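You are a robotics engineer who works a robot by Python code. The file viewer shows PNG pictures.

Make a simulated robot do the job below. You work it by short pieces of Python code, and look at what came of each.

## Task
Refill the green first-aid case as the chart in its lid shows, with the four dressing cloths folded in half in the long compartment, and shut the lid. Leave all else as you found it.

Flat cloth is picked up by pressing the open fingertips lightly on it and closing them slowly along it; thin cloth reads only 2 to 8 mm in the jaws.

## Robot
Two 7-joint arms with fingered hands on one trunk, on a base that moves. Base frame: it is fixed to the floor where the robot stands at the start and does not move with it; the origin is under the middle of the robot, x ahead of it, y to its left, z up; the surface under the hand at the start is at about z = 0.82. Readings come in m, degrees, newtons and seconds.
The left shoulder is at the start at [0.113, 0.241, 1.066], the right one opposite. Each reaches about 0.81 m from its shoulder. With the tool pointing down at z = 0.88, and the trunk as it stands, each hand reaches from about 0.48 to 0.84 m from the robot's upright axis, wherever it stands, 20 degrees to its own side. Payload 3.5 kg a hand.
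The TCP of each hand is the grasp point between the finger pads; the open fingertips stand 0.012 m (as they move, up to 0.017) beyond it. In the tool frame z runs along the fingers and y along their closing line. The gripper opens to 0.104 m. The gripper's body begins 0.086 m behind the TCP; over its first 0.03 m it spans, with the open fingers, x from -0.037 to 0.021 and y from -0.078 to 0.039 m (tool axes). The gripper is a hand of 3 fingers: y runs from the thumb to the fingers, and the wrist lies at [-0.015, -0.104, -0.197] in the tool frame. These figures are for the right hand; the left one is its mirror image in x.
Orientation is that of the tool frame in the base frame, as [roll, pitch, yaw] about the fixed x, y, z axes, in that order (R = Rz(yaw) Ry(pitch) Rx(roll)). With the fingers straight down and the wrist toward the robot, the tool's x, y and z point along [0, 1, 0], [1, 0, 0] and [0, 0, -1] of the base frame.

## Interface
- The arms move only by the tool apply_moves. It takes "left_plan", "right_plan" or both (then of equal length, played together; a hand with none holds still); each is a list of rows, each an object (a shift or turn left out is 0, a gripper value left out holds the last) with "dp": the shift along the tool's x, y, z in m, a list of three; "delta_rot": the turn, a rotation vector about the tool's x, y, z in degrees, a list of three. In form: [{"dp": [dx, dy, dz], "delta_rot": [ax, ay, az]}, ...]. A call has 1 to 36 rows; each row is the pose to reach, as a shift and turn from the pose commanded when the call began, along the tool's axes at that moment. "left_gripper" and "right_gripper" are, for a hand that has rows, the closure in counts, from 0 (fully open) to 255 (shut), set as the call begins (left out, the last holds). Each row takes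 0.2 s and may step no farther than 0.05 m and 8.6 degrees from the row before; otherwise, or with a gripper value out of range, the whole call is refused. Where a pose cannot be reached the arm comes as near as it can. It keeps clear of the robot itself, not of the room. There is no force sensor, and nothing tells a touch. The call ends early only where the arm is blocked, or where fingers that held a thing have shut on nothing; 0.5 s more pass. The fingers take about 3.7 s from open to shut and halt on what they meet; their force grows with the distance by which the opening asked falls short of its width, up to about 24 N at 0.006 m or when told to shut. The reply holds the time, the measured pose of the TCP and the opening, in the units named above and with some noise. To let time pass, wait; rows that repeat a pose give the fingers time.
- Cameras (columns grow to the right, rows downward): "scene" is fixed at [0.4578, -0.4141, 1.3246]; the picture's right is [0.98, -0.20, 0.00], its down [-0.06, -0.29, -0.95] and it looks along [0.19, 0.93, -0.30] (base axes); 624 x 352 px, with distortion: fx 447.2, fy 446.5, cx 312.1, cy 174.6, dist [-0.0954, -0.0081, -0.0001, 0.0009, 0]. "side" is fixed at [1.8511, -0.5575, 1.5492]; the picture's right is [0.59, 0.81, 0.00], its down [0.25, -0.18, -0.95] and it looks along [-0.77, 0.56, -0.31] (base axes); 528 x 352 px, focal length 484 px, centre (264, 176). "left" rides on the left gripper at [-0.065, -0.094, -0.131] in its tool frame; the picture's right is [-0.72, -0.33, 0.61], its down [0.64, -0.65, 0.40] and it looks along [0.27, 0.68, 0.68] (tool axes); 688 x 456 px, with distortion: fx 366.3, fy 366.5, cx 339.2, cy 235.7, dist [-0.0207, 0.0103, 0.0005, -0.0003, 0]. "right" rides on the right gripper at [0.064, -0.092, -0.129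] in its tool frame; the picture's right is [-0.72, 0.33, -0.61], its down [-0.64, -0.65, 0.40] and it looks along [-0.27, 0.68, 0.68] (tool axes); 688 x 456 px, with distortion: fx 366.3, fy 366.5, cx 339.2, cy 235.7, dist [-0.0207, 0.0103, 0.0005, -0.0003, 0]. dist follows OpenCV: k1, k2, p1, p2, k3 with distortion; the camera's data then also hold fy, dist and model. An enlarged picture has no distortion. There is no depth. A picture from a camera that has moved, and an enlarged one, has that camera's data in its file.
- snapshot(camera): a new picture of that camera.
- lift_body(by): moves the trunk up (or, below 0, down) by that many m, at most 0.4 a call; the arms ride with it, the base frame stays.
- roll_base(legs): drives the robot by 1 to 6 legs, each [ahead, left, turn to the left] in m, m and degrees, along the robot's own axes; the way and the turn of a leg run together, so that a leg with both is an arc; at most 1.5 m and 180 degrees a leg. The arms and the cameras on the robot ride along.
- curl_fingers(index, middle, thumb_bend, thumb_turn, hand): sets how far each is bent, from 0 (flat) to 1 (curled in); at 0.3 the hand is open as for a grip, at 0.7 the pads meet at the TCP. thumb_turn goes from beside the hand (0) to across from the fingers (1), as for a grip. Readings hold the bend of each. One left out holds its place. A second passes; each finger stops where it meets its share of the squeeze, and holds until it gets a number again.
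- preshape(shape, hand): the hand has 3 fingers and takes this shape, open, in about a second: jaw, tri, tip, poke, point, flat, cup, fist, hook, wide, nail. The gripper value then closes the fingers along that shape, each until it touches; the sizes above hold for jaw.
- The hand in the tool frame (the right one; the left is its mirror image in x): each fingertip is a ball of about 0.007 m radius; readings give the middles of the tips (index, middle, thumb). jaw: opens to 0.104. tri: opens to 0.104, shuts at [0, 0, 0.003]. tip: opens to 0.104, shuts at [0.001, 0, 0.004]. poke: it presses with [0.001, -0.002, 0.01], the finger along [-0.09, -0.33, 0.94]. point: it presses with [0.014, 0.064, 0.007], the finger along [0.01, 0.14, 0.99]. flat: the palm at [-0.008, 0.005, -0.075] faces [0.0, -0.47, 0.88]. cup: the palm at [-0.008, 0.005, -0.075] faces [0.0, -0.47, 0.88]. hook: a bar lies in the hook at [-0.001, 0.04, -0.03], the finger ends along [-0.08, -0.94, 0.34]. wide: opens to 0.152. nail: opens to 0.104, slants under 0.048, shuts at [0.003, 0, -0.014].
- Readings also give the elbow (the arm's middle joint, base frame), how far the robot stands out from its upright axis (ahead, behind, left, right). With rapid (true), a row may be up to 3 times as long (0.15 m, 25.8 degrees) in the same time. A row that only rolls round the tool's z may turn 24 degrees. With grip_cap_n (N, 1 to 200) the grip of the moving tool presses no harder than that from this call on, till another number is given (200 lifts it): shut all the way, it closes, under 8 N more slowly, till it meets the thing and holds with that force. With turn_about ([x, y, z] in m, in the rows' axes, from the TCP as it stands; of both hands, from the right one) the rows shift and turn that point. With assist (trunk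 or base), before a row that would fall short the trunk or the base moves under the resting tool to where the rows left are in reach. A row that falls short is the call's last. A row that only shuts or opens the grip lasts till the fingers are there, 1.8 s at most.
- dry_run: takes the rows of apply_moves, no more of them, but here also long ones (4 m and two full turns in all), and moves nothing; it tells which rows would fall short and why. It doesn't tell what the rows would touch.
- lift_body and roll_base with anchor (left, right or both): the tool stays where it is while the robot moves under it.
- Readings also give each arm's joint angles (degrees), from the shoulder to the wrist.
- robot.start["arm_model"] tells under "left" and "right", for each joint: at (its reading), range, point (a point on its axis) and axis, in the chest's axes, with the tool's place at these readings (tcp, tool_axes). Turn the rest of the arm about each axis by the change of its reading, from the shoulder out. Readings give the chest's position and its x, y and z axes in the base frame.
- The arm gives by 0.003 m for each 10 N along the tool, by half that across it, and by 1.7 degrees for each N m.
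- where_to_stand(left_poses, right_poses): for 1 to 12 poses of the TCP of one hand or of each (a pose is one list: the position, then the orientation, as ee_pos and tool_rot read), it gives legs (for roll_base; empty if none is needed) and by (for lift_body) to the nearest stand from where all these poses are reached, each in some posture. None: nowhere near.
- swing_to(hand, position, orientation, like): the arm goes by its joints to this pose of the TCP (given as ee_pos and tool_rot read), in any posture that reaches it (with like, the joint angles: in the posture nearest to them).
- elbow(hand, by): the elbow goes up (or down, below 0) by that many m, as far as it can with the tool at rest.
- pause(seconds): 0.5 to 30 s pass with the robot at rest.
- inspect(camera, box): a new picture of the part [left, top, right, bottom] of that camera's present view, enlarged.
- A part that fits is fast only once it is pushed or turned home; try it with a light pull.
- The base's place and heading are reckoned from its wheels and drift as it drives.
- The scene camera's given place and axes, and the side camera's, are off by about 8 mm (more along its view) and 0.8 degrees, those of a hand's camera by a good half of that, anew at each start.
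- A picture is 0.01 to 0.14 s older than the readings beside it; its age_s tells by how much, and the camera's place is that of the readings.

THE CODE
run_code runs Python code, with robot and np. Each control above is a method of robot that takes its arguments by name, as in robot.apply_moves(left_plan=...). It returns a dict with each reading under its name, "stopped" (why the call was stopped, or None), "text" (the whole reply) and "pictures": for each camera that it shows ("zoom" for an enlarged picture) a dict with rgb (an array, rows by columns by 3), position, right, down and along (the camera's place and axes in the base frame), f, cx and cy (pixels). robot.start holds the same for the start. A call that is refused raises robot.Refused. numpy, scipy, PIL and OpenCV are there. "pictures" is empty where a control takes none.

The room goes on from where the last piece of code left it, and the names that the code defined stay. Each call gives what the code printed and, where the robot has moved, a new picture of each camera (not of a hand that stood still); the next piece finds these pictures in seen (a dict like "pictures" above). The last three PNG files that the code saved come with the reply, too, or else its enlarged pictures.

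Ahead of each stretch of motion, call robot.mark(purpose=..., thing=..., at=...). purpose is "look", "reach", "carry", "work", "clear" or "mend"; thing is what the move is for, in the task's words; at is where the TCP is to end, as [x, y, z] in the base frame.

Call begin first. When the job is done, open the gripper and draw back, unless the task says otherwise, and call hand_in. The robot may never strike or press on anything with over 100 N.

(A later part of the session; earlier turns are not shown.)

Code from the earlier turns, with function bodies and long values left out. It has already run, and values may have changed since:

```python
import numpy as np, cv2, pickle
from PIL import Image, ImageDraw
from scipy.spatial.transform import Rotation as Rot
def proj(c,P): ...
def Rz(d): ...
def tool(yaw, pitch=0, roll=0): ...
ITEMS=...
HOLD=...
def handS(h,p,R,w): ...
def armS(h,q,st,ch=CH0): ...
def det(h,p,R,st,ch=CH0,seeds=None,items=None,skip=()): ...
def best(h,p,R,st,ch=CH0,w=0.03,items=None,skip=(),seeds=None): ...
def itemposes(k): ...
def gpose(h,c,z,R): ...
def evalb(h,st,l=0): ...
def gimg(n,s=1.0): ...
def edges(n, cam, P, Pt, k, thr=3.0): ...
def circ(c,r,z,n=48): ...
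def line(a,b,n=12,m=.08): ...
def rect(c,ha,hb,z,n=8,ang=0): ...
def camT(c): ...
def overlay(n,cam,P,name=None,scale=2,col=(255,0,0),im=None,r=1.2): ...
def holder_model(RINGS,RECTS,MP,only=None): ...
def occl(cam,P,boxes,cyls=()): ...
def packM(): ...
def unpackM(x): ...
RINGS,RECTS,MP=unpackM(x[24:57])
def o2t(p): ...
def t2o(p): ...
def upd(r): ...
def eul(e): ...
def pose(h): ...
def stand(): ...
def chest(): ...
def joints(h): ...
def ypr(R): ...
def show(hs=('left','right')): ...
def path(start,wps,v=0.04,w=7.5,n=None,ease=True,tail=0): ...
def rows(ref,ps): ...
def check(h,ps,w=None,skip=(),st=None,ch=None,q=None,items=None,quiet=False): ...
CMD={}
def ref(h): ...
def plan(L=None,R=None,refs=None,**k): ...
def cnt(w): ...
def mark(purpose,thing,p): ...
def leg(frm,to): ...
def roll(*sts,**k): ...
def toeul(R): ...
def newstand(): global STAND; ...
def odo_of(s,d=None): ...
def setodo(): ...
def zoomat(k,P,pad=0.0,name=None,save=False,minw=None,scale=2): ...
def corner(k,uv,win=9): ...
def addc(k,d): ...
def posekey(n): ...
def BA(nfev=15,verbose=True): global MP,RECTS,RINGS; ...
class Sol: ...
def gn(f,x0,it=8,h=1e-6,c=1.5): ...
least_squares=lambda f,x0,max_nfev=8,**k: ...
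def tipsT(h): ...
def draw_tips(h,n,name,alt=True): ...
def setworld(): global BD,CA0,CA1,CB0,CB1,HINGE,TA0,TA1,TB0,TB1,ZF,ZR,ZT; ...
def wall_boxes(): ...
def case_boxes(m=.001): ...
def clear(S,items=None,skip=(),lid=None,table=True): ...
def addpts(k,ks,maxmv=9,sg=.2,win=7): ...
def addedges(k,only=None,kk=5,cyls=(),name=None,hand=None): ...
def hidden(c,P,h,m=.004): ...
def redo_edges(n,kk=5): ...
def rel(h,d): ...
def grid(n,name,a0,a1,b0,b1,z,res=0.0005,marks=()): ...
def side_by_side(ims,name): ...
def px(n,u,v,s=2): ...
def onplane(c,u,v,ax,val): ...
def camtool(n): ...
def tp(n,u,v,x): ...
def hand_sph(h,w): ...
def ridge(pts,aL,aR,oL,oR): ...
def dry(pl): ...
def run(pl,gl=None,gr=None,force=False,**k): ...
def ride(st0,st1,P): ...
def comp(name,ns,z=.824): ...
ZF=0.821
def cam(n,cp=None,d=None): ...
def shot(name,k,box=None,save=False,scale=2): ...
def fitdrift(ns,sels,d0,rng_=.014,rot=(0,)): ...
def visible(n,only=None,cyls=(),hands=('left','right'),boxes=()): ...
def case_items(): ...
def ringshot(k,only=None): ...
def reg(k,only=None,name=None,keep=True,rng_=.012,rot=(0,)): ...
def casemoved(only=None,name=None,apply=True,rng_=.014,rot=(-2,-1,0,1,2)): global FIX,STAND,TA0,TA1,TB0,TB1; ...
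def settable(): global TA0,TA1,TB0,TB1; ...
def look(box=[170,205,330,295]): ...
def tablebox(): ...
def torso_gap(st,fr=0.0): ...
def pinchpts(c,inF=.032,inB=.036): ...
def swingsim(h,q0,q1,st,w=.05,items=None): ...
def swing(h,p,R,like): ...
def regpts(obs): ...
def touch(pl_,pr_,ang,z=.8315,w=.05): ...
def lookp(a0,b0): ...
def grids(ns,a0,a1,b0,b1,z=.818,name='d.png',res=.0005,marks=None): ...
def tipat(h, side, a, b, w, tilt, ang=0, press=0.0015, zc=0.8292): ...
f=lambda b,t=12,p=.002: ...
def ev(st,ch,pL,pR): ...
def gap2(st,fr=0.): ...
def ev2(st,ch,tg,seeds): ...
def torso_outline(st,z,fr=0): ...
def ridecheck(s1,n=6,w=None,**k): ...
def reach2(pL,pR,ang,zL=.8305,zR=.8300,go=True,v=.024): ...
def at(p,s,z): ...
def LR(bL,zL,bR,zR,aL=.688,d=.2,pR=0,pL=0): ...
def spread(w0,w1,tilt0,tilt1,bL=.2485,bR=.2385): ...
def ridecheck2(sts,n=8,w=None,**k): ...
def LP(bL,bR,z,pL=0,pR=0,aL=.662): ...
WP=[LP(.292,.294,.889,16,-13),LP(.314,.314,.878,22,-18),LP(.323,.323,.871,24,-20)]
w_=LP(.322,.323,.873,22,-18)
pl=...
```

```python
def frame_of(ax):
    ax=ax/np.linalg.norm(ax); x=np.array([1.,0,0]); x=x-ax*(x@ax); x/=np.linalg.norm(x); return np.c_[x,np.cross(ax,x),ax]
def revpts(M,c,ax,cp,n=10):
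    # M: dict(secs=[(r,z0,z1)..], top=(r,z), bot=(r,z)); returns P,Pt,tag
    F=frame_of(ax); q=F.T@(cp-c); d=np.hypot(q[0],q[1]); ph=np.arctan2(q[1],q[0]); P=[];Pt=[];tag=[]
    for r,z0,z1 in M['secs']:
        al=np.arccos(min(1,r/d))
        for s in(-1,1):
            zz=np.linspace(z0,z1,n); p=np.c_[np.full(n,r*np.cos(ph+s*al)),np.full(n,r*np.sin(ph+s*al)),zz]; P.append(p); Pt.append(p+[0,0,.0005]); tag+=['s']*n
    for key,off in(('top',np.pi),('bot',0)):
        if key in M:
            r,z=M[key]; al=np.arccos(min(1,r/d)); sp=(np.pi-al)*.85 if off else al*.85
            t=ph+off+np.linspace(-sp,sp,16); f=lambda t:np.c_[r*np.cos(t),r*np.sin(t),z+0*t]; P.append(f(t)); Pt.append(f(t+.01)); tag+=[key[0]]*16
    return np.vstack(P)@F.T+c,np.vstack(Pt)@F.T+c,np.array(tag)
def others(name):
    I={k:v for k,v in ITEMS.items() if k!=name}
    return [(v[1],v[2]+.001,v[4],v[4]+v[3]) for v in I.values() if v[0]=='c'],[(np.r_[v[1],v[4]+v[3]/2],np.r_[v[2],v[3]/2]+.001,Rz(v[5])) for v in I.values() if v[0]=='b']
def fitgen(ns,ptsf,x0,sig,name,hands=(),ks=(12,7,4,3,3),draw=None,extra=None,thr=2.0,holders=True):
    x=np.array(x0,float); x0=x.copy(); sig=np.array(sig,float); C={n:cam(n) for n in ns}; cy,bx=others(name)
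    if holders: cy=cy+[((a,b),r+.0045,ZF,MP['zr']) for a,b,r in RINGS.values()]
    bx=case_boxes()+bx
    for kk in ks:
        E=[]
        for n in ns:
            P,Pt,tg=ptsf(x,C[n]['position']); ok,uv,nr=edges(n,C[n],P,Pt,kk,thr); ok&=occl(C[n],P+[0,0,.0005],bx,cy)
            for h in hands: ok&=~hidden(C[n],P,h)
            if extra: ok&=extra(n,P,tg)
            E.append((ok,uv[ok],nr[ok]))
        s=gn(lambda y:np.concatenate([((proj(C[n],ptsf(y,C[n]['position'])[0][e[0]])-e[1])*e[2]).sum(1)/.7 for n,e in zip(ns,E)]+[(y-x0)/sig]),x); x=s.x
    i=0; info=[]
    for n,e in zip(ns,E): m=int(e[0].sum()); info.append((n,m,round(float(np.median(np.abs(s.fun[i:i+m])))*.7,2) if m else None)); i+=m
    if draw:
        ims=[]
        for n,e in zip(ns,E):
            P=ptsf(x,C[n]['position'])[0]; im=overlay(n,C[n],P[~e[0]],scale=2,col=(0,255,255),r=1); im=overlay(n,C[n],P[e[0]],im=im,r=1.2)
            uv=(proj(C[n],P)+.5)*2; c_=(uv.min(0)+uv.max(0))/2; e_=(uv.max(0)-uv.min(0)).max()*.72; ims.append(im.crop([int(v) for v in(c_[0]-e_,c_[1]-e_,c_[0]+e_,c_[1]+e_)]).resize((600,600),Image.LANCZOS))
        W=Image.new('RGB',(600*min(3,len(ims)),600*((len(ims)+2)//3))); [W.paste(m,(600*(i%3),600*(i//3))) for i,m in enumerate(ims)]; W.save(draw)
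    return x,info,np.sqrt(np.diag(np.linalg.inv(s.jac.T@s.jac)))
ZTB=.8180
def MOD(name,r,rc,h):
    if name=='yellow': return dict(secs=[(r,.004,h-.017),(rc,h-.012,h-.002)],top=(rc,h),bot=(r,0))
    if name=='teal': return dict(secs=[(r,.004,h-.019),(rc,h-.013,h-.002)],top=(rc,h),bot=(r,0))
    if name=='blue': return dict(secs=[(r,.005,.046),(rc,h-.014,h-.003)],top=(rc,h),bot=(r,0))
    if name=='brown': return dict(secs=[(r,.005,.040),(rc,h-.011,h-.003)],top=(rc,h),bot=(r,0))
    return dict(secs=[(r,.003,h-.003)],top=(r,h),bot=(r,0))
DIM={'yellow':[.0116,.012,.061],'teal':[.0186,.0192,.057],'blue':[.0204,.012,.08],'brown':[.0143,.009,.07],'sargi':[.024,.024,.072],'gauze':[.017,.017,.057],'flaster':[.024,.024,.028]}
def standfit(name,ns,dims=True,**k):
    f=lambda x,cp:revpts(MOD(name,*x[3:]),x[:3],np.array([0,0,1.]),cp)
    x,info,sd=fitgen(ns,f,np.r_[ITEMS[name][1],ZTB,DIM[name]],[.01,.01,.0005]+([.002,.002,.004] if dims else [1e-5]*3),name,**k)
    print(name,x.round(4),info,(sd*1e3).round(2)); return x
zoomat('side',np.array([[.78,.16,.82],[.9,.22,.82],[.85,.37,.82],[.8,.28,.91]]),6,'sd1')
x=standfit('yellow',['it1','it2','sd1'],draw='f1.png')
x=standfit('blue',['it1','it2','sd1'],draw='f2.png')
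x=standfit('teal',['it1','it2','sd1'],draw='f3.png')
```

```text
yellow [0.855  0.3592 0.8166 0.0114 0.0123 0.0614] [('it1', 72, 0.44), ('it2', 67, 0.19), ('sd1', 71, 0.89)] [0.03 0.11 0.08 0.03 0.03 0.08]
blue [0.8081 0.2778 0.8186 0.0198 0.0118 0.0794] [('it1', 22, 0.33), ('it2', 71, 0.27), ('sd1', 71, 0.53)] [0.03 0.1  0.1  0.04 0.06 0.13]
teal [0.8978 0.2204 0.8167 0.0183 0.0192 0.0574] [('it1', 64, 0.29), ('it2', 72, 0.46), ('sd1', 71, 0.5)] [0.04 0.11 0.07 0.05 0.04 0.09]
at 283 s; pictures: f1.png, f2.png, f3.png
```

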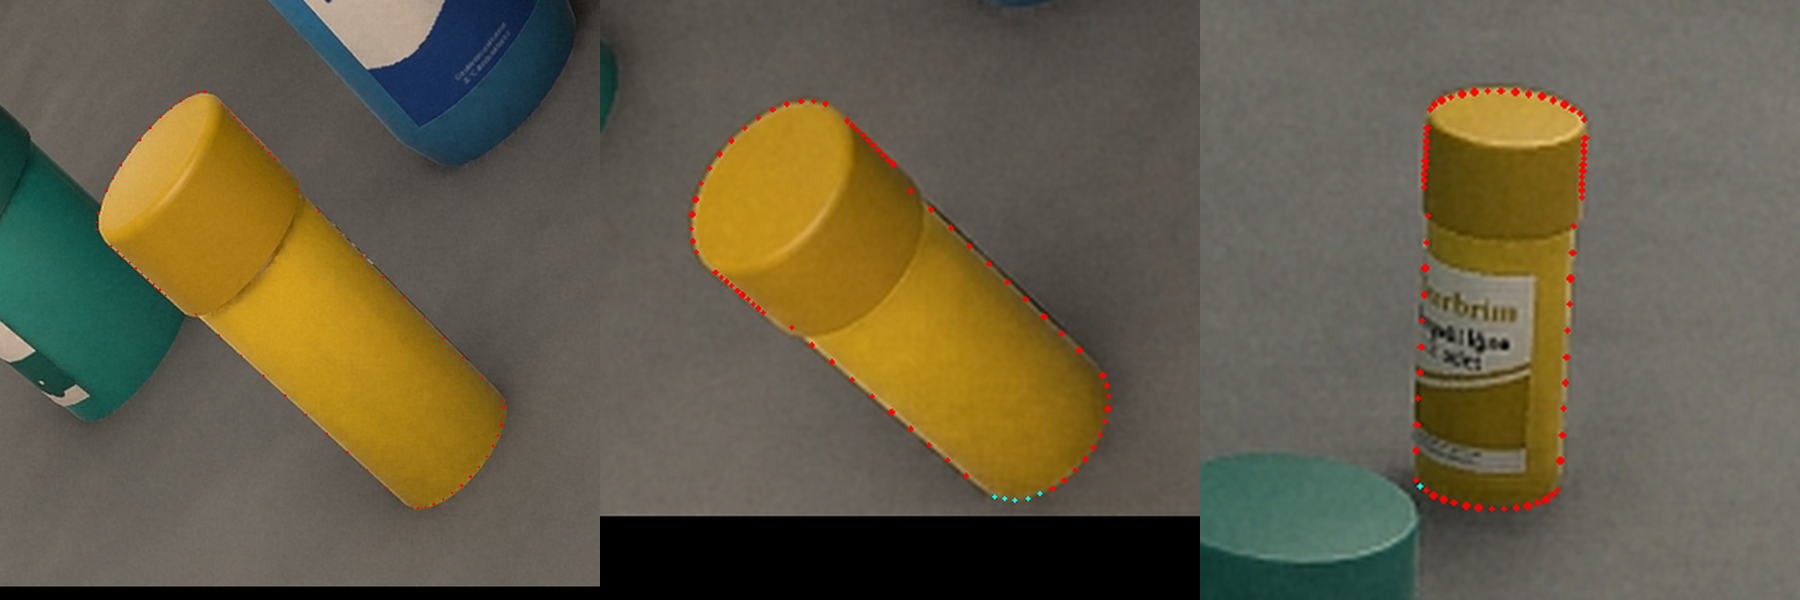

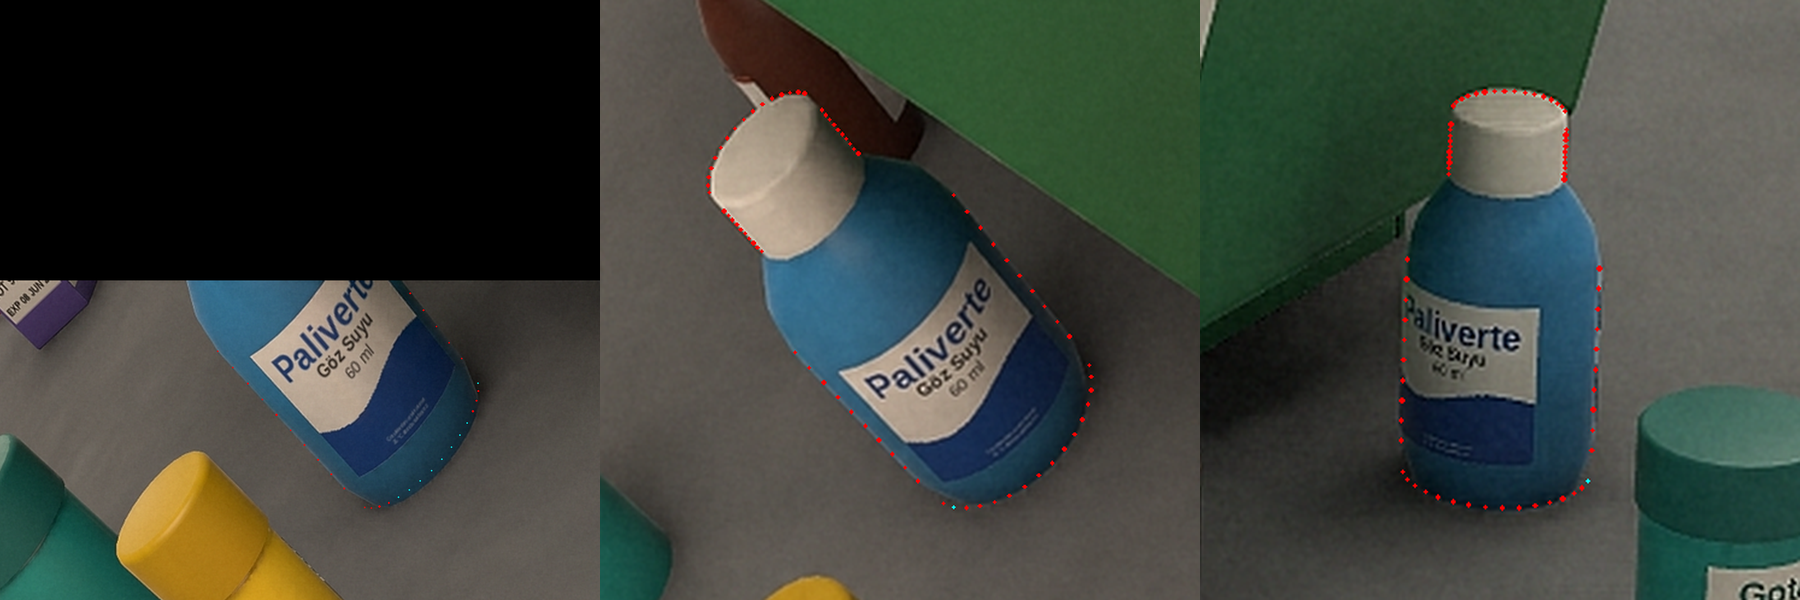

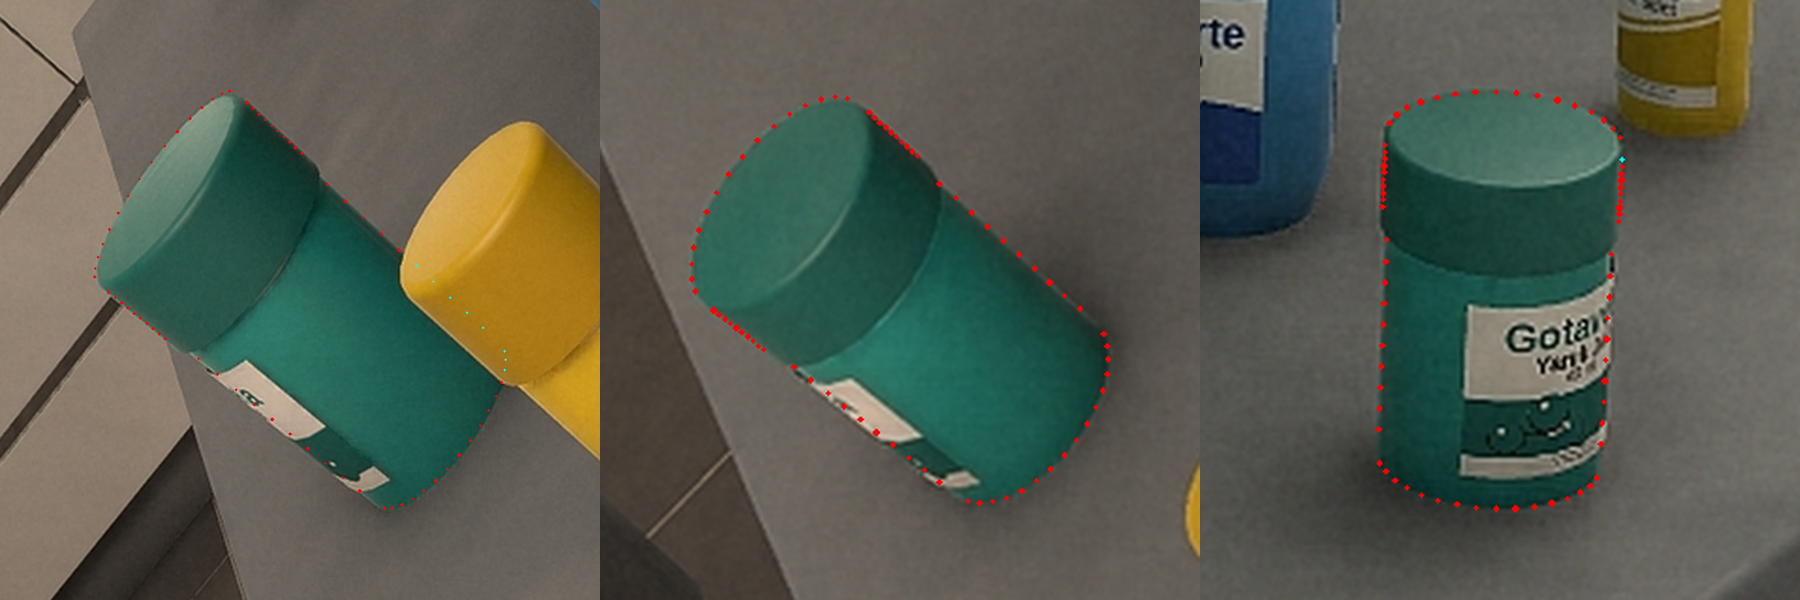

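```python
ITEMS['yellow'][1]=(.8550,.3592); ITEMS['blue'][1]=(.8081,.2778); ITEMS['teal'][1]=(.8978,.2204)
DIM['yellow']=[.0114,.0123,.0612]; DIM['teal']=[.0184,.0192,.0572]; DIM['blue']=[.0202,.0118,.080]
st=stand(); ch=chest(); qL=joints('left')
for yaw in(-90,-80,-70,-60):
  for pit in(0,10,20):
    for rl in(-10,0,10,20):
        R=tool(yaw,pit,rl); p=gpose('left',ITEMS['yellow'][1],ZTB+.051,R)
        s,q,d=best('left',p,R,st,ch,seeds=[qL],skip=('yellow',))
        if q is None: continue
        c=clear(handS('left',p,R,.045),skip=('yellow',))
        if c[0]>.012: print(yaw,pit,rl,det('left',p,R,st,ch,seeds=[qL],skip=('yellow',)),c)
print('place')
for yaw in(-100,-90,-75,-60,-45):
  for pit in(0,10,20):
        R=tool(yaw,pit,0); p=gpose('left',HOLD['yellow'],ZF+.051,R)
        print(yaw,pit,det('left',p,R,st,ch,seeds=[qL]),clear(handS('left',p,R,.04)))
```

```text
-90 10 10 [ 95  28 -70  47 108 -62 -65] m=45 self=0.062 env=(0.0894, 'lid') d=0.55 (0.0174, 'lid')
-90 20 10 [ 90  30 -64  47 116 -61 -74] m=45 self=0.066 env=(0.1201, 'lid') d=0.55 (0.0201, 'lid')
-80 0 0 [102  18 -75  30 105 -70 -53] m=28 self=0.045 env=(0.0586, 'lid') d=0.58 (0.0243, 'lid')
-80 10 0 [ 97  26 -70  42 109 -63 -53] m=40 self=0.059 env=(0.0907, 'lid') d=0.56 (0.0285, 'lid')
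-80 10 10 [ 95  33 -73  59 101 -54 -47] m=56 self=0.068 env=(0.0828, 'lid') d=0.53 (0.0126, 'lid')
-80 20 -10 [ 94  22 -64  27 120 -69 -63] m=25 self=0.053 env=(0.1302, 'lid') d=0.58 (0.0357, 'table')
-80 20 0 [ 91  31 -65  49 115 -58 -58] m=47 self=0.067 env=(0.1194, 'lid') d=0.55 (0.032, 'lid')
-80 20 10 [ 89  36 -67  62 109 -48 -56] m=55 self=0.074 env=(0.1125, 'lid') d=0.53 (0.0173, 'lid')
-70 0 0 [101  24 -77  44  99 -63 -34] m=42 self=0.054 env=(0.053, 'lid') d=0.56 (0.0184, 'lid')
-70 10 -10 [ 97  25 -70  39 111 -63 -42] m=37 self=0.058 env=(0.0985, 'lid') d=0.57 (0.0407, 'lid')
-70 10 0 [ 96  32 -73  56 102 -54 -35] m=54 self=0.067 env=(0.0842, 'lid') d=0.54 (0.0235, 'lid')
-70 20 -10 [ 90  33 -66  51 114 -54 -43] m=49 self=0.069 env=(0.1226, 'lid') d=0.55 (0.0357, 'table')
-70 20 0 [ 90  37 -69  63 106 -46 -40] m=58 self=0.074 env=(0.1118, 'lid') d=0.53 (0.0276, 'lid')
-70 20 10 [ 90  40 -72  72  96 -39 -34] m=63 self=0.078 env=(0.1025, 'lid') d=0.50 (0.0127, 'lid')
-60 0 -10 [101  22 -76  38 103 -65 -27] m=36 self=0.052 env=(0.0666, 'lid') d=0.57 (0.032, 'lid')
-60 0 0 [101  27 -80  54  92 -59 -17] m=50 self=0.059 env=(0.047, 'lid') d=0.54 (0.0125, 'lid')
-60 10 -10 [ 95  32 -74  54 103 -53 -23] m=52 self=0.067 env=(0.0919, 'lid') d=0.54 (0.0344, 'lid')
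-60 10 0 [ 97  35 -77  65  91 -48 -15] m=58 self=0.071 env=(0.076, 'lid') d=0.52 (0.0169, 'lid')
-60 20 -10 [ 90  38 -70  65 104 -42 -23] m=60 self=0.076 env=(0.1148, 'lid') d=0.52 (0.0357, 'table')
-60 20 0 [ 91  41 -74  73  91 -37 -16] m=64 self=0.079 env=(0.1014, 'lid') d=0.50 (0.0207, 'lid')
place
-100 0 [102  -7 -82  55  95 -60 -22] m=16 self=0.003 env=(0.1357, 'lid') d=0.54 (0.0478, 'table')
-100 10 [ 97   1 -80  66  94 -51 -22] m=24 self=0.017 env=(0.1158, 'lid') d=0.52 (0.0436, 'table')
-100 20 [ 92   6 -78  72  95 -42 -25] m=29 self=0.028 env=(0.0984, 'lid') d=0.50 (0.039, 'table')
-90 0 [103  -5 -85  62  88 -57  -5] m=18 self=0.006 env=(0.141, 'lid') d=0.53 (0.0478, 'table')
-90 10 [ 99   3 -84  73  84 -46  -1] m=26 self=0.021 env=(0.1263, 'lid') d=0.50 (0.0436, 'table')
-90 20 [ 95   9 -84  81  78 -36   2] m=32 self=0.031 env=(0.1103, 'case') d=0.48 (0.039, 'table')
-75 0 [105  -4 -89  69  77 -56  21] m=19 self=0.007 env=(0.1538, 'lid') d=0.51 (0.0478, 'table')
-75 10 [102   3 -89  80  65 -48  31] m=26 self=0.020 env=(0.1383, 'case') d=0.48 (0.0436, 'table')
-75 20 [ 96   9 -87  89  49 -42  39] m=32 self=0.031 env=(0.1121, 'case') d=0.45 (0.039, 'table')
-60 0 [107  -5 -91  72  68 -61  43] m=18 self=0.004 env=(0.1586, 'case') d=0.50 (0.0478, 'table')
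-60 10 [103   1 -90  84  52 -57  54] m=24 self=0.015 env=(0.1403, 'case') d=0.47 (0.0436, 'table')
-60 20 [ 96   5 -87  92  34 -57  61] m=28 self=0.024 env=(0.1091, 'case') d=0.44 (0.039, 'table')
-45 0 [108  -8 -92  71  62 -68  61] m=15 self=-0.002 env=(0.161, 'case') d=0.51 (0.0478, 'table')
-45 10 [104  -4 -91  83  45 -69  71] m=19 self=0.007 env=(0.1414, 'case') d=0.47 (0.0436, 'table')
-45 20 [ 97  -1 -89  91  27 -72  76] m=22 self=0.014 env=(0.1114, 'case') d=0.45 (0.039, 'table')
at 283 s; pictures: none, as the robot has not moved
```

```python
Rg=tool(-72,10,-2); pg=gpose('left',ITEMS['yellow'][1],ZTB+.0525,Rg)
pre=pg+[0.002,.012,.036]
Lw=[(np.array([.715,.43,.955]),tool(-85,3)),(np.array([.82,.435,.935]),tool(-76,8)),(pre,Rg)]
Rw=[(np.array([.46,.16,.985]),tool(60)),(np.array([.405,-.035,1.0]),tool(10))]
pl=plan(L=Lw,R=Rw,refs=CMD,v=.035)
ql=check('left',pl['left'][1],w=.046); check('right',pl['right'][1],w=.06)
check('left',path((pre,Rg),[(pg,Rg)],n=5),w=.046,skip=('yellow',),q=ql)
print(clear(handS('left',pg,Rg,.046),skip=('lid','table')))
dry(pl)
```

```text
left: n=13 ikerr=0.0000 margin=(45, 0) hand=(0.0195, 'lid', 5) arm=(0.0994, 'lid', 12) self=(0.065, 12) qend=[ 99.  31. -70.  51. 104. -62. -38.]
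  right: n=13 ikerr=0.0000 margin=(19, 6) hand=(0.0882, 'case', 0) arm=(0.1633, 'case', 0) self=(0.059, 0) qend=[105.  90. -62. 124. 102. -76.   8.]
  left: n=5 ikerr=0.0000 margin=(49, 0) hand=(0.0271, 'lid', 0) arm=(0.0879, 'lid', 4) self=(0.063, 4) qend=[ 95.  29. -69.  51. 102. -59. -39.]
(0.0099, 'yellow')
  dry: every row is in reach
at 283 s; pictures: scene, side
```

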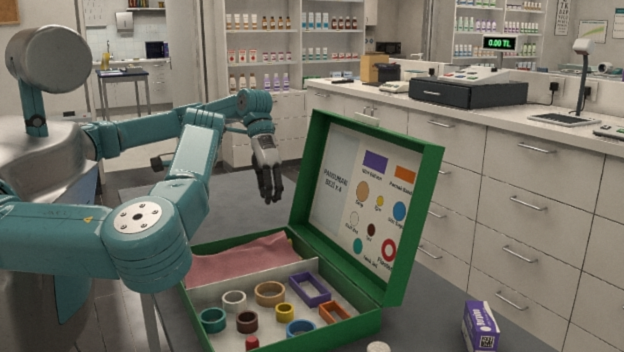

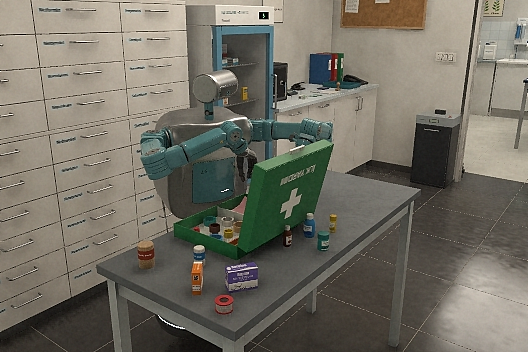

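```python
SC=cam('full_scene')['position']; print(SC)
def sight(S,targets,c=None):
    c=SC if c is None else c; m=9
    for t in np.atleast_2d(targets):
        d=t-c; L=np.linalg.norm(d); d/=L; s=np.clip((S[:,:3]-c)@d,0,L); m=min(m,(np.linalg.norm(S[:,:3]-c-s[:,None]*d,axis=1)-S[:,3]).min())
    return round(float(m),3)
def handcam(h,p,R):
    c=camtool('full_'+h); return {**c,'position':p+R@c['position'],**{a:R@c[a] for a in('right','down','along')}}
shot('full_right','right')
tg=np.array([[.594,.094,.84],[.594,.094,.88]])
for P_,yw,pit in [((.405,-.035,1.0),10,0),((.40,-.06,.93),10,0),((.40,-.06,.93),30,15),((.38,-.08,.93),10,15),((.42,-.08,.92),20,25),((.44,-.1,.92),20,25),((.36,-.1,.95),0,10)]:
    ps=path(CMD['right'],[(np.array([.46,.16,.975]),tool(60)),(np.array(P_),tool(yw,pit))],v=.035); q=check('right',ps,w=.06)
    print(P_,yw,pit,sight(armS('right',q,st,ch)[0],tg),sight(handS('right',*ps[-1],.06),tg),proj(handcam('right',*ps[-1]),tg).round(0).tolist())
```

```text
[ 0.3223 -0.5371  1.314 ]
  right: n=13 ikerr=0.0000 margin=(18, 7) hand=(0.0866, 'case', 0) arm=(0.1626, 'case', 0) self=(0.059, 0) qend=[105.  90. -62. 124. 102. -76.   8.]
(0.405, -0.035, 1.0) 10 0 0.197 0.073 [[245.0, 145.0], [262.0, 122.0]]
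  right: n=14 ikerr=0.0000 margin=(17, 9) hand=(0.0587, 'case', 12) arm=(0.163, 'case', 0) self=(0.058, 0) qend=[ 95.  96. -68. 125.  98. -62.  -0.]
(0.4, -0.06, 0.93) 10 0 0.162 0.065 [[263.0, 82.0], [283.0, 52.0]]
  right: n=13 ikerr=0.0000 margin=(19, 6) hand=(0.065, 'case', 12) arm=(0.1641, 'case', 0) self=(0.059, 0) qend=[ 90. 102. -72. 117. 129. -50. -47.]
(0.4, -0.06, 0.93) 30 15 0.154 0.077 [[291.0, 173.0], [314.0, 150.0]]
  right: n=14 ikerr=0.0000 margin=(15, 9) hand=(0.0727, 'case', 11) arm=(0.1634, 'case', 0) self=(0.059, 0) qend=[ 93. 111. -76. 127. 113. -40. -22.]
(0.38, -0.08, 0.93) 10 15 0.204 0.086 [[221.0, 112.0], [241.0, 84.0]]
  right: n=14 ikerr=0.0000 margin=(19, 6) hand=(0.0684, 'case', 11) arm=(0.1638, 'case', 0) self=(0.059, 0) qend=[ 91. 105. -81. 117. 137. -34. -54.]
(0.42, -0.08, 0.92) 20 25 0.17 0.056 [[216.0, 160.0], [239.0, 132.0]]
  right: n=14 ikerr=0.0000 margin=(20, 5) hand=(0.0695, 'case', 10) arm=(0.1641, 'case', 0) self=(0.059, 0) qend=[ 88. 100. -78. 111. 138. -36. -56.]
(0.44, -0.1, 0.92) 20 25 0.145 0.035 [[191.0, 145.0], [214.0, 115.0]]
  right: n=15 ikerr=0.0000 margin=(15, 9) hand=(0.0876, 'case', 0) arm=(0.163, 'case', 0) self=(0.059, 0) qend=[ 96. 113. -71. 128. 103. -50.  -5.]
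(0.36, -0.1, 0.95) 0 10 0.218 0.093 [[175.0, 69.0], [192.0, 37.0]]
at 283 s; pictures: none, as the robot has not moved
```

```python
Lw=[(np.array([.712,.44,.955]),tool(-85,3)),(np.array([.82,.443,.935]),tool(-76,8)),(pre,Rg)]
Rw=[(np.array([.46,.16,.975]),tool(60)),(np.array([.412,-.05,.965]),tool(14,3))]
pl=plan(L=Lw,R=Rw,refs=CMD,v=.035)
check('left',pl['left'][1],w=.046); check('right',pl['right'][1],w=.056)
mark('reach','yellow needle tube',pg)
run(pl,cnt(.046),cnt(.056)); show()
v=ITEMS['yellow']; zoomat('left',np.array([np.r_[v[1],ZTB],np.r_[v[1],ZTB+.062]]),30,'g1'); zoomat('side',np.array([np.r_[v[1],ZTB],np.r_[v[1],ZTB+.1]]),10,'g2')
x=standfit('yellow',['g1'],dims=False,hands=('left',),draw='f1.png'); x2=standfit('yellow',['g1','g2'],dims=False,hands=('left',),draw='f1.png')
```

```text
left: n=13 ikerr=0.0000 margin=(45, 0) hand=(0.0259, 'yellow', 12) arm=(0.0994, 'lid', 12) self=(0.065, 12) qend=[ 99.  31. -70.  51. 104. -62. -38.]
  right: n=13 ikerr=0.0000 margin=(18, 7) hand=(0.088, 'case', 0) arm=(0.163, 'case', 0) self=(0.059, 0) qend=[ 99.  94. -65. 123. 103. -65.  -3.]
  dry: every row is in reach
  left at [0.8546 0.3715 0.911 ] [-71.95   9.8   -2.  ] err mm [ 0.1  0.2 -0.5] w 0.0455
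  right at [ 0.412  -0.0504  0.9649] [14.05  2.9   0.1 ] err mm [-0.  -0.4 -0.1] w 0.0541
t 285.6 stand [  0.1077   0.4344 -19.8464] chest [0.0937 0.002  1.0717]
  left [0.8546 0.3715 0.911 ] [-71.95   9.8   -2.  ] w 0.0455 q [100.2, 31.1, -72.9, 50.7, 106.7, -61.1, -38.8] tips [[-0.006, 0.0296, 0.0043], [0.0112, 0.0297, 0.0049], [0.0, -0.0307, 0.0031]]
  right [ 0.412  -0.0504  0.9649] [14.05  2.9   0.1 ] w 0.0541 q [95.6, 93.7, -62.1, 122.9, 103.2, -65.3, -3.5] tips [[0.0062, 0.0338, 0.0038], [-0.0105, 0.0346, 0.0045], [0.0009, -0.0349, 0.003]]
yellow [0.855  0.3592 0.8168 0.0114 0.0123 0.0612] [('g1', 58, 0.3)] [0.06 0.08 0.12 0.01 0.01 0.01]
yellow [0.8549 0.3594 0.8171 0.0114 0.0123 0.0612] [('g1', 58, 0.38), ('g2', 72, 0.37)] [0.04 0.04 0.06 0.01 0.01 0.01]
at 286 s; pictures: scene, right, left, side, f1.png
```

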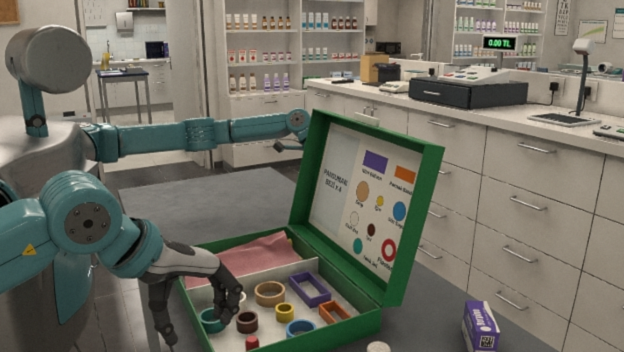

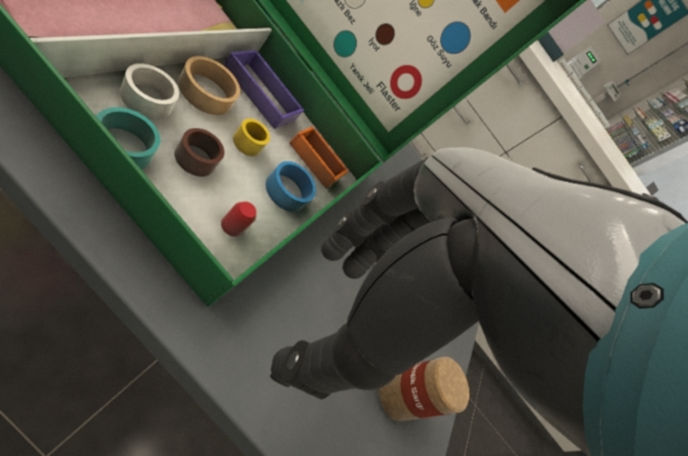

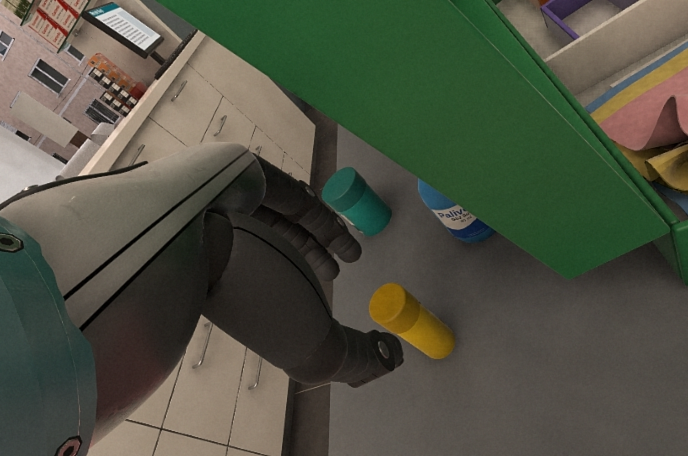

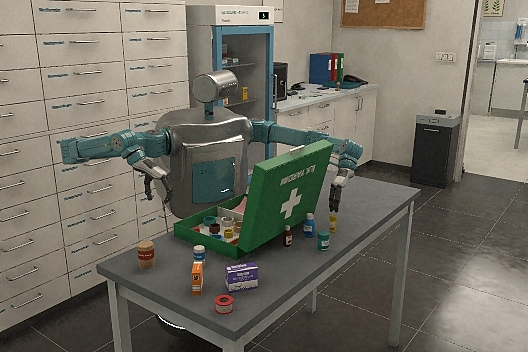

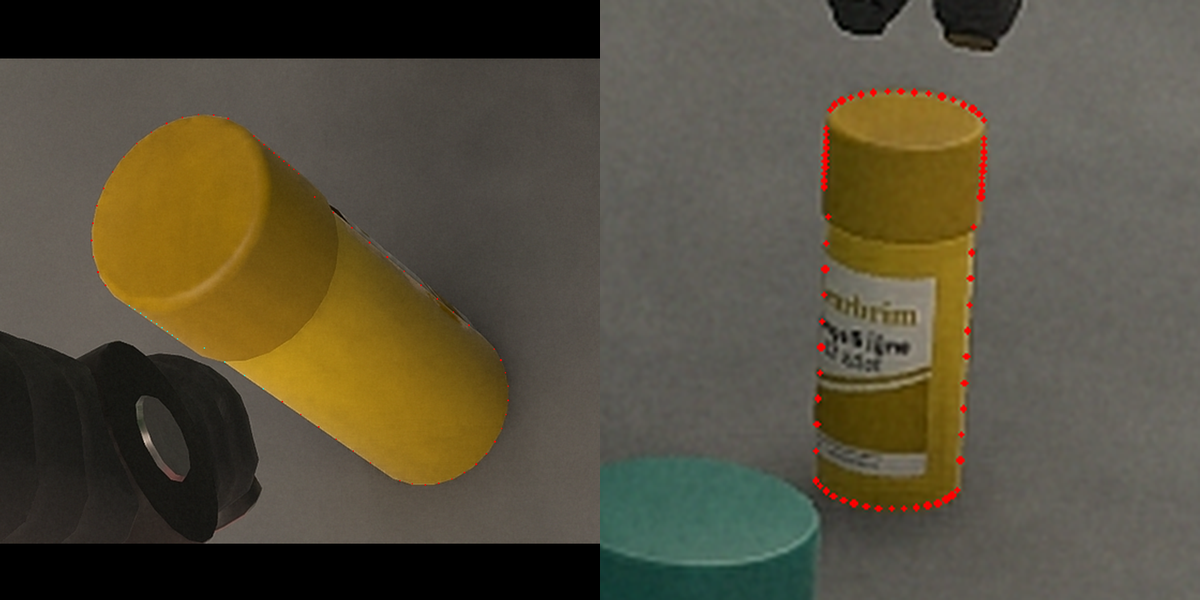

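```python
ZTB=.8172
pg=gpose('left',(.855,.3593),ZTB+.0525,Rg)
pl=plan(L=[(pg+[0.0005,.002,.018],Rg),(pg,Rg)],refs=CMD,v=.014); check('left',pl['left'][1],w=.046)
run(pl)
run(plan(L=[(pg,Rg)],refs=CMD,n=1),255,grip_cap_n=15); show()
shot('b','left',None,True)
```

```text
left: n=5 ikerr=0.0000 margin=(49, 0) hand=(0.01, 'yellow', 4) arm=(0.088, 'lid', 3) self=(0.064, 1) qend=[ 96.  30. -71.  51. 105. -58. -40.]
  dry: every row is in reach
  left at [0.8524 0.3594 0.8749] [-72.05   9.9   -2.  ] err mm [-0.1 -0.   0.2] w 0.0455
  dry: every row is in reach
  left at [0.8523 0.3596 0.8746] [-71.95   9.8   -2.  ] err mm [-0.2  0.2 -0.1] w 0.0163
t 288.8 stand [  0.1077   0.4344 -19.8464] chest [0.0935 0.0021 1.0717]
  left [0.8523 0.3596 0.8746] [-71.95   9.8   -2.  ] w 0.0163 q [96.3, 29.7, -72.6, 50.5, 105.4, -57.6, -39.8] tips [[-0.0061, 0.0109, 0.0037], [0.0115, 0.0144, 0.0037], [-0.0014, -0.019, 0.0027]]
  right [ 0.4118 -0.05    0.9649] [14.25  2.9   0.  ] w 0.0541 q [95.6, 93.7, -62.1, 122.9, 103.2, -65.3, -3.6] tips [[0.0062, 0.0338, 0.0038], [-0.0105, 0.0346, 0.0045], [0.0009, -0.0349, 0.003]]
at 289 s; pictures: scene, left, side, b.png
```

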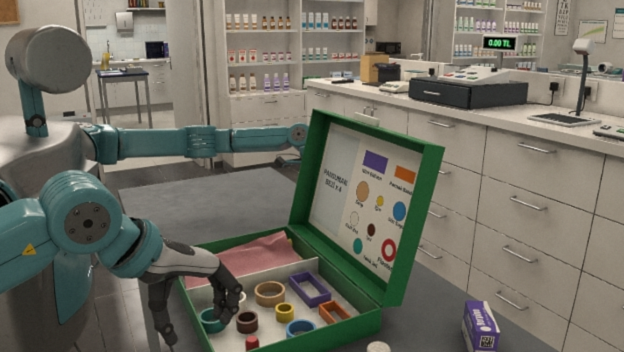

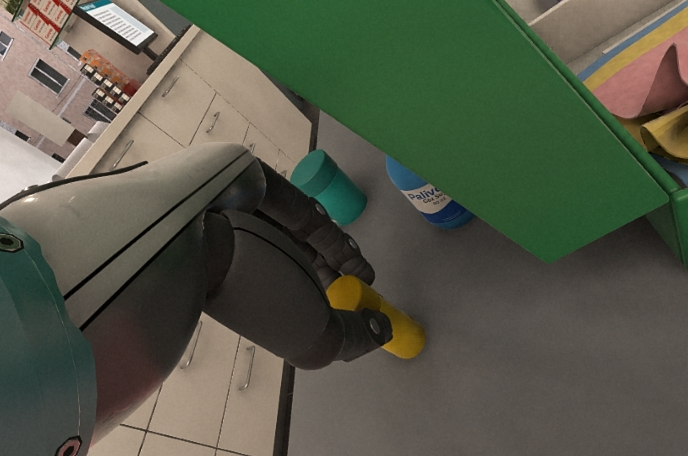

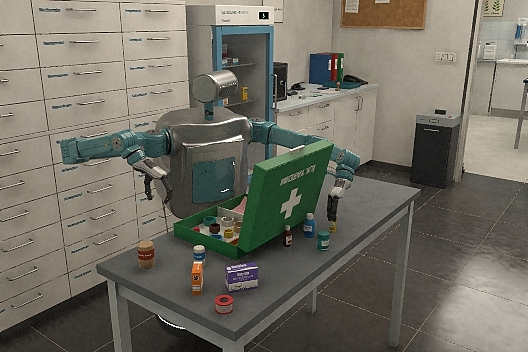

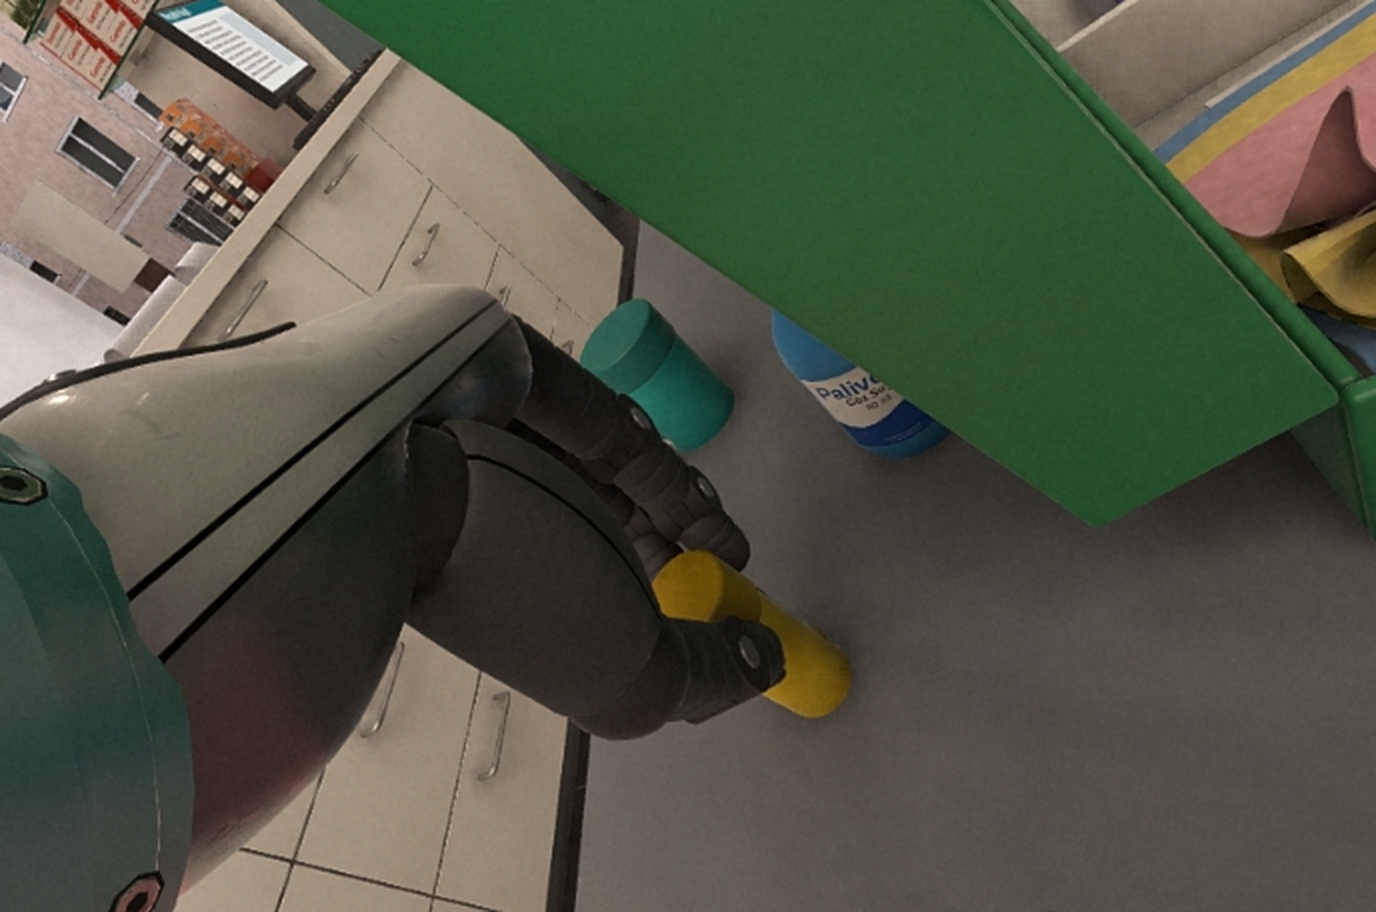

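```python
INH={}
def held(h,P=None):
    p,R=P or pose(h); c,ax=INH[h]; return p+R@c,R@ax
def zitem(k,c,ax,name,pad=14,extra=None):
    r=DIM[name][0]+.004; H=DIM[name][2]; P=np.array([c+ax*z+[dx,dy,0] for z in(0,H) for dx in(-r,r) for dy in(-r,r)])
    if extra is not None: P=np.vstack([P,extra])
    return zoomat(k,P,pad)
def heldfit(h,name,cams,draw='f1.png',sig=(.003,.003,.002,.05,.05),keep=True,ns=None):
    c,ax=held(h); ns=ns or [zitem(k,c,ax,name,14 if k in('left','right') else 4) for k in cams]
    f=lambda x,cp:revpts(MOD(name,*DIM[name]),x[:3],np.array([x[3],x[4],1.]),cp)
    x,info,sd=fitgen(ns,f,np.r_[c,ax[:2]/ax[2]],sig,name,hands=('left','right'),draw=draw)
    a=np.array([x[3],x[4],1.]); a/=np.linalg.norm(a); p,R=pose(h)
    print(name,'bottom',x[:3].round(4),'shift mm',((x[:3]-c)*1e3).round(1),'tilt deg',np.degrees(x[3:]).round(1),info)
    if keep: INH[h]=(R.T@(x[:3]-p),R.T@a)
    return ns
def grabbed(h,name,xy=None):
    p,R=pose(h); INH[h]=(R.T@(np.r_[ITEMS[name][1] if xy is None else xy,ZTB]-p),R.T@np.array([0,0,1.]))
grabbed('left','yellow'); ns=heldfit('left','yellow',['left','side'])
```

```text
yellow bottom [0.8533 0.3609 0.8218] shift mm [-1.7  1.7  4.6] tilt deg [-1.6  5.1] [('p45', 43, 0.33), ('p46', 29, 0.2)]
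at 289 s; pictures: f1.png
```

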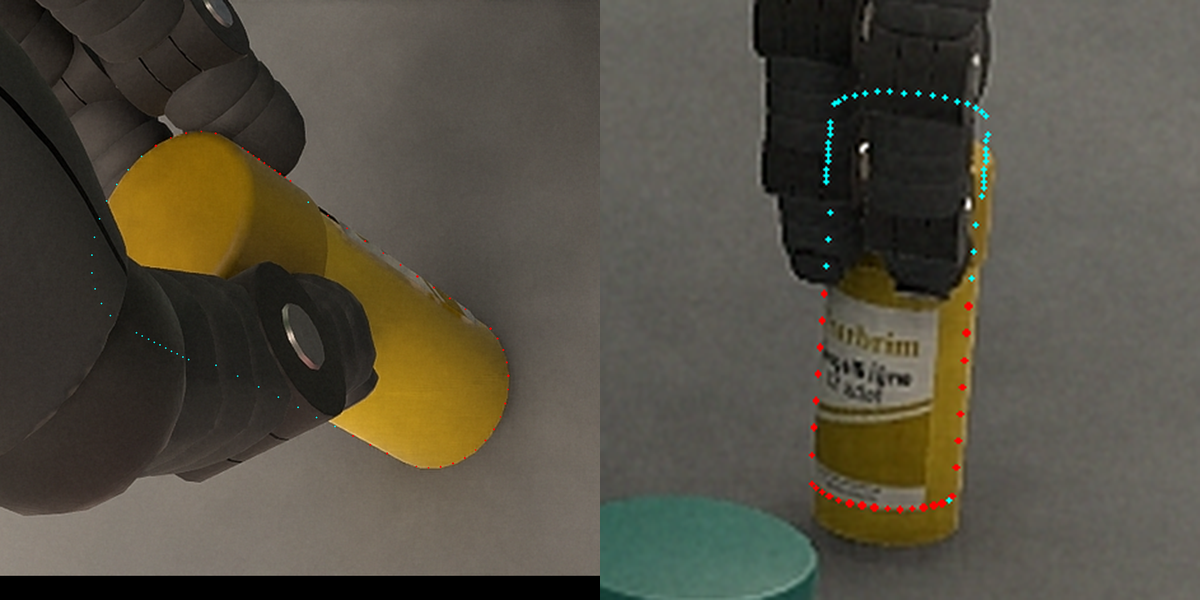

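```python
grabbed('left','yellow'); heldfit('left','yellow',None,ns=ns,sig=(.003,.003,2e-5,.05,.05))
```

```text
yellow bottom [0.8554 0.3588 0.8172] shift mm [ 0.4 -0.4  0. ] tilt deg [-0.2  3. ] [('p45', 42, 0.3), ('p46', 32, 0.94)]
at 289 s; pictures: f1.png
```

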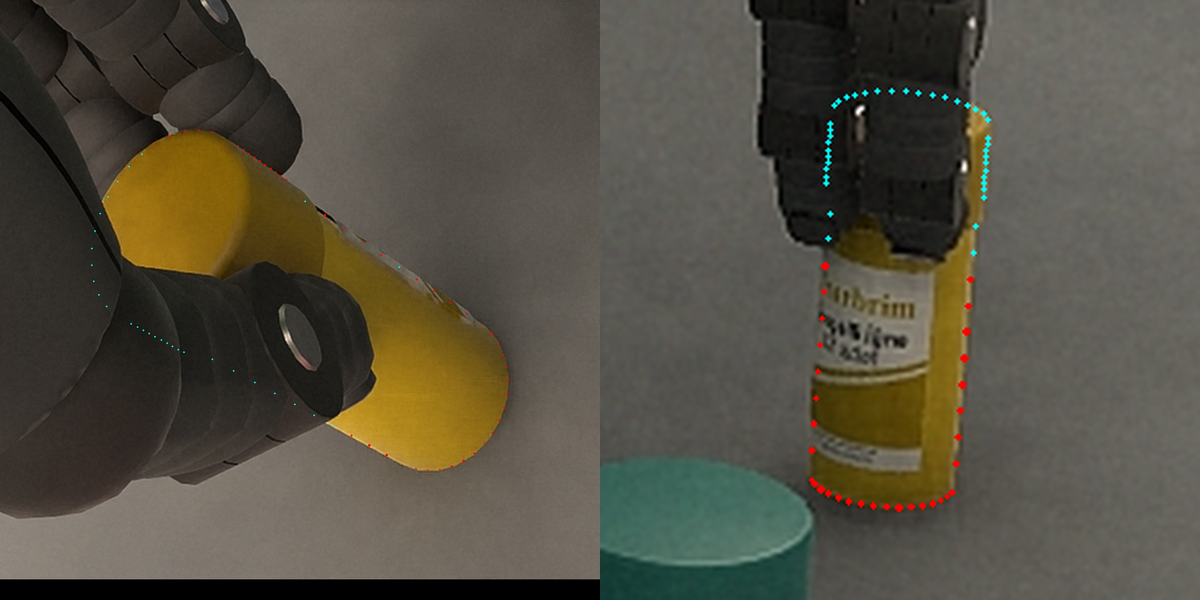

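```python
def upright(h,R0):
    a=R0@INH[h][1]; v=np.cross(a,[0,0,1.]); s=np.linalg.norm(v)
    return R0 if s<1e-9 else Rot.from_rotvec(v/s*np.arctan2(s,a[2])).as_matrix()@R0
def pp(h,xy,zb,R0):
    R=upright(h,R0); return (np.r_[xy,zb]-R@INH[h][0],R)
def checkitem(h,ps,name,skip=()):
    c=(9,'',0); r=max(DIM[name][:2]) if name in DIM else None
    for i,P in enumerate(ps):
        b,ax=held(h,P); F=frame_of(ax); t=np.linspace(0,2*np.pi,12,endpoint=False)
        S=np.vstack([np.c_[b+ax*z+rr*(np.outer(np.cos(t),F[:,0])+np.outer(np.sin(t),F[:,1])),np.zeros(12)] for z,rr in((0,DIM[name][0]),(DIM[name][2]*.3,DIM[name][0]),(DIM[name][2]*.6,DIM[name][0]),(DIM[name][2],DIM[name][1]))])
        c=min(c,clear(S,None,(name,'table')+tuple(skip))+(i,))
    print('  item',c)
Rp=tool(-86,12,0)
hov=pp('left',HOLD['yellow'],.8505,Rp)
Lw=[(pg+[0,.006,.025],Rg),(np.array([.825,.44,.94]),tool(-76,9)),(np.array([.72,.445,.96]),tool(-84,9)),(np.array([.64,.33,.965]),tool(-86,10)),(np.array([.602,.17,.945]),hov[1]),(hov[0]+[0,.003,.015],hov[1]),hov]
pl=plan(L=Lw,refs=CMD,v=.04); check('left',pl['left'][1],skip=('yellow',)); checkitem('left',pl['left'][1],'yellow'); print(hov[0])
mark('carry','yellow needle tube',hov[0]-[0,0,.0295])
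run(pl); show()
ns=heldfit('left','yellow',['left','right','scene'])
```

```text
left: n=18 ikerr=0.0000 margin=(23, 17) hand=(0.0252, 'lid', 0) arm=(0.0917, 'lid', 0) self=(0.015, 16) qend=[102.   0. -80.  71.  82. -54.   5.]
  item (0.0312, 'case', 13)
[0.5911 0.0921 0.9079]
  dry: every row is in reach
  left at [0.5905 0.0917 0.9073] [-86.15   7.1   -1.3 ] err mm [-0.6 -0.4 -0.6] w 0.0161
t 292.9 stand [  0.1077   0.4344 -19.8464] chest [0.0936 0.0021 1.0717]
  left [0.5905 0.0917 0.9073] [-86.15   7.1   -1.3 ] w 0.0161 q [103.8, 0.7, -83.3, 70.9, 84.4, -51.8, 5.0] tips [[-0.0061, 0.0109, 0.0037], [0.0115, 0.0144, 0.0037], [-0.0006, -0.0192, 0.003]]
  right [ 0.4119 -0.05    0.9649] [14.25  2.9   0.  ] w 0.0541 q [95.6, 93.7, -62.1, 122.9, 103.2, -65.3, -3.6] tips [[0.0062, 0.0338, 0.0038], [-0.0105, 0.0346, 0.0045], [0.0009, -0.0349, 0.003]]
yellow bottom [0.5932 0.0923 0.8503] shift mm [-0.6 -0.6  0.4] tilt deg [-0.1  1.9] [('p47', 37, 0.64), ('p48', 38, 0.53), ('p49', 43, 0.97)]
at 293 s; pictures: scene, left, side, f1.png
```

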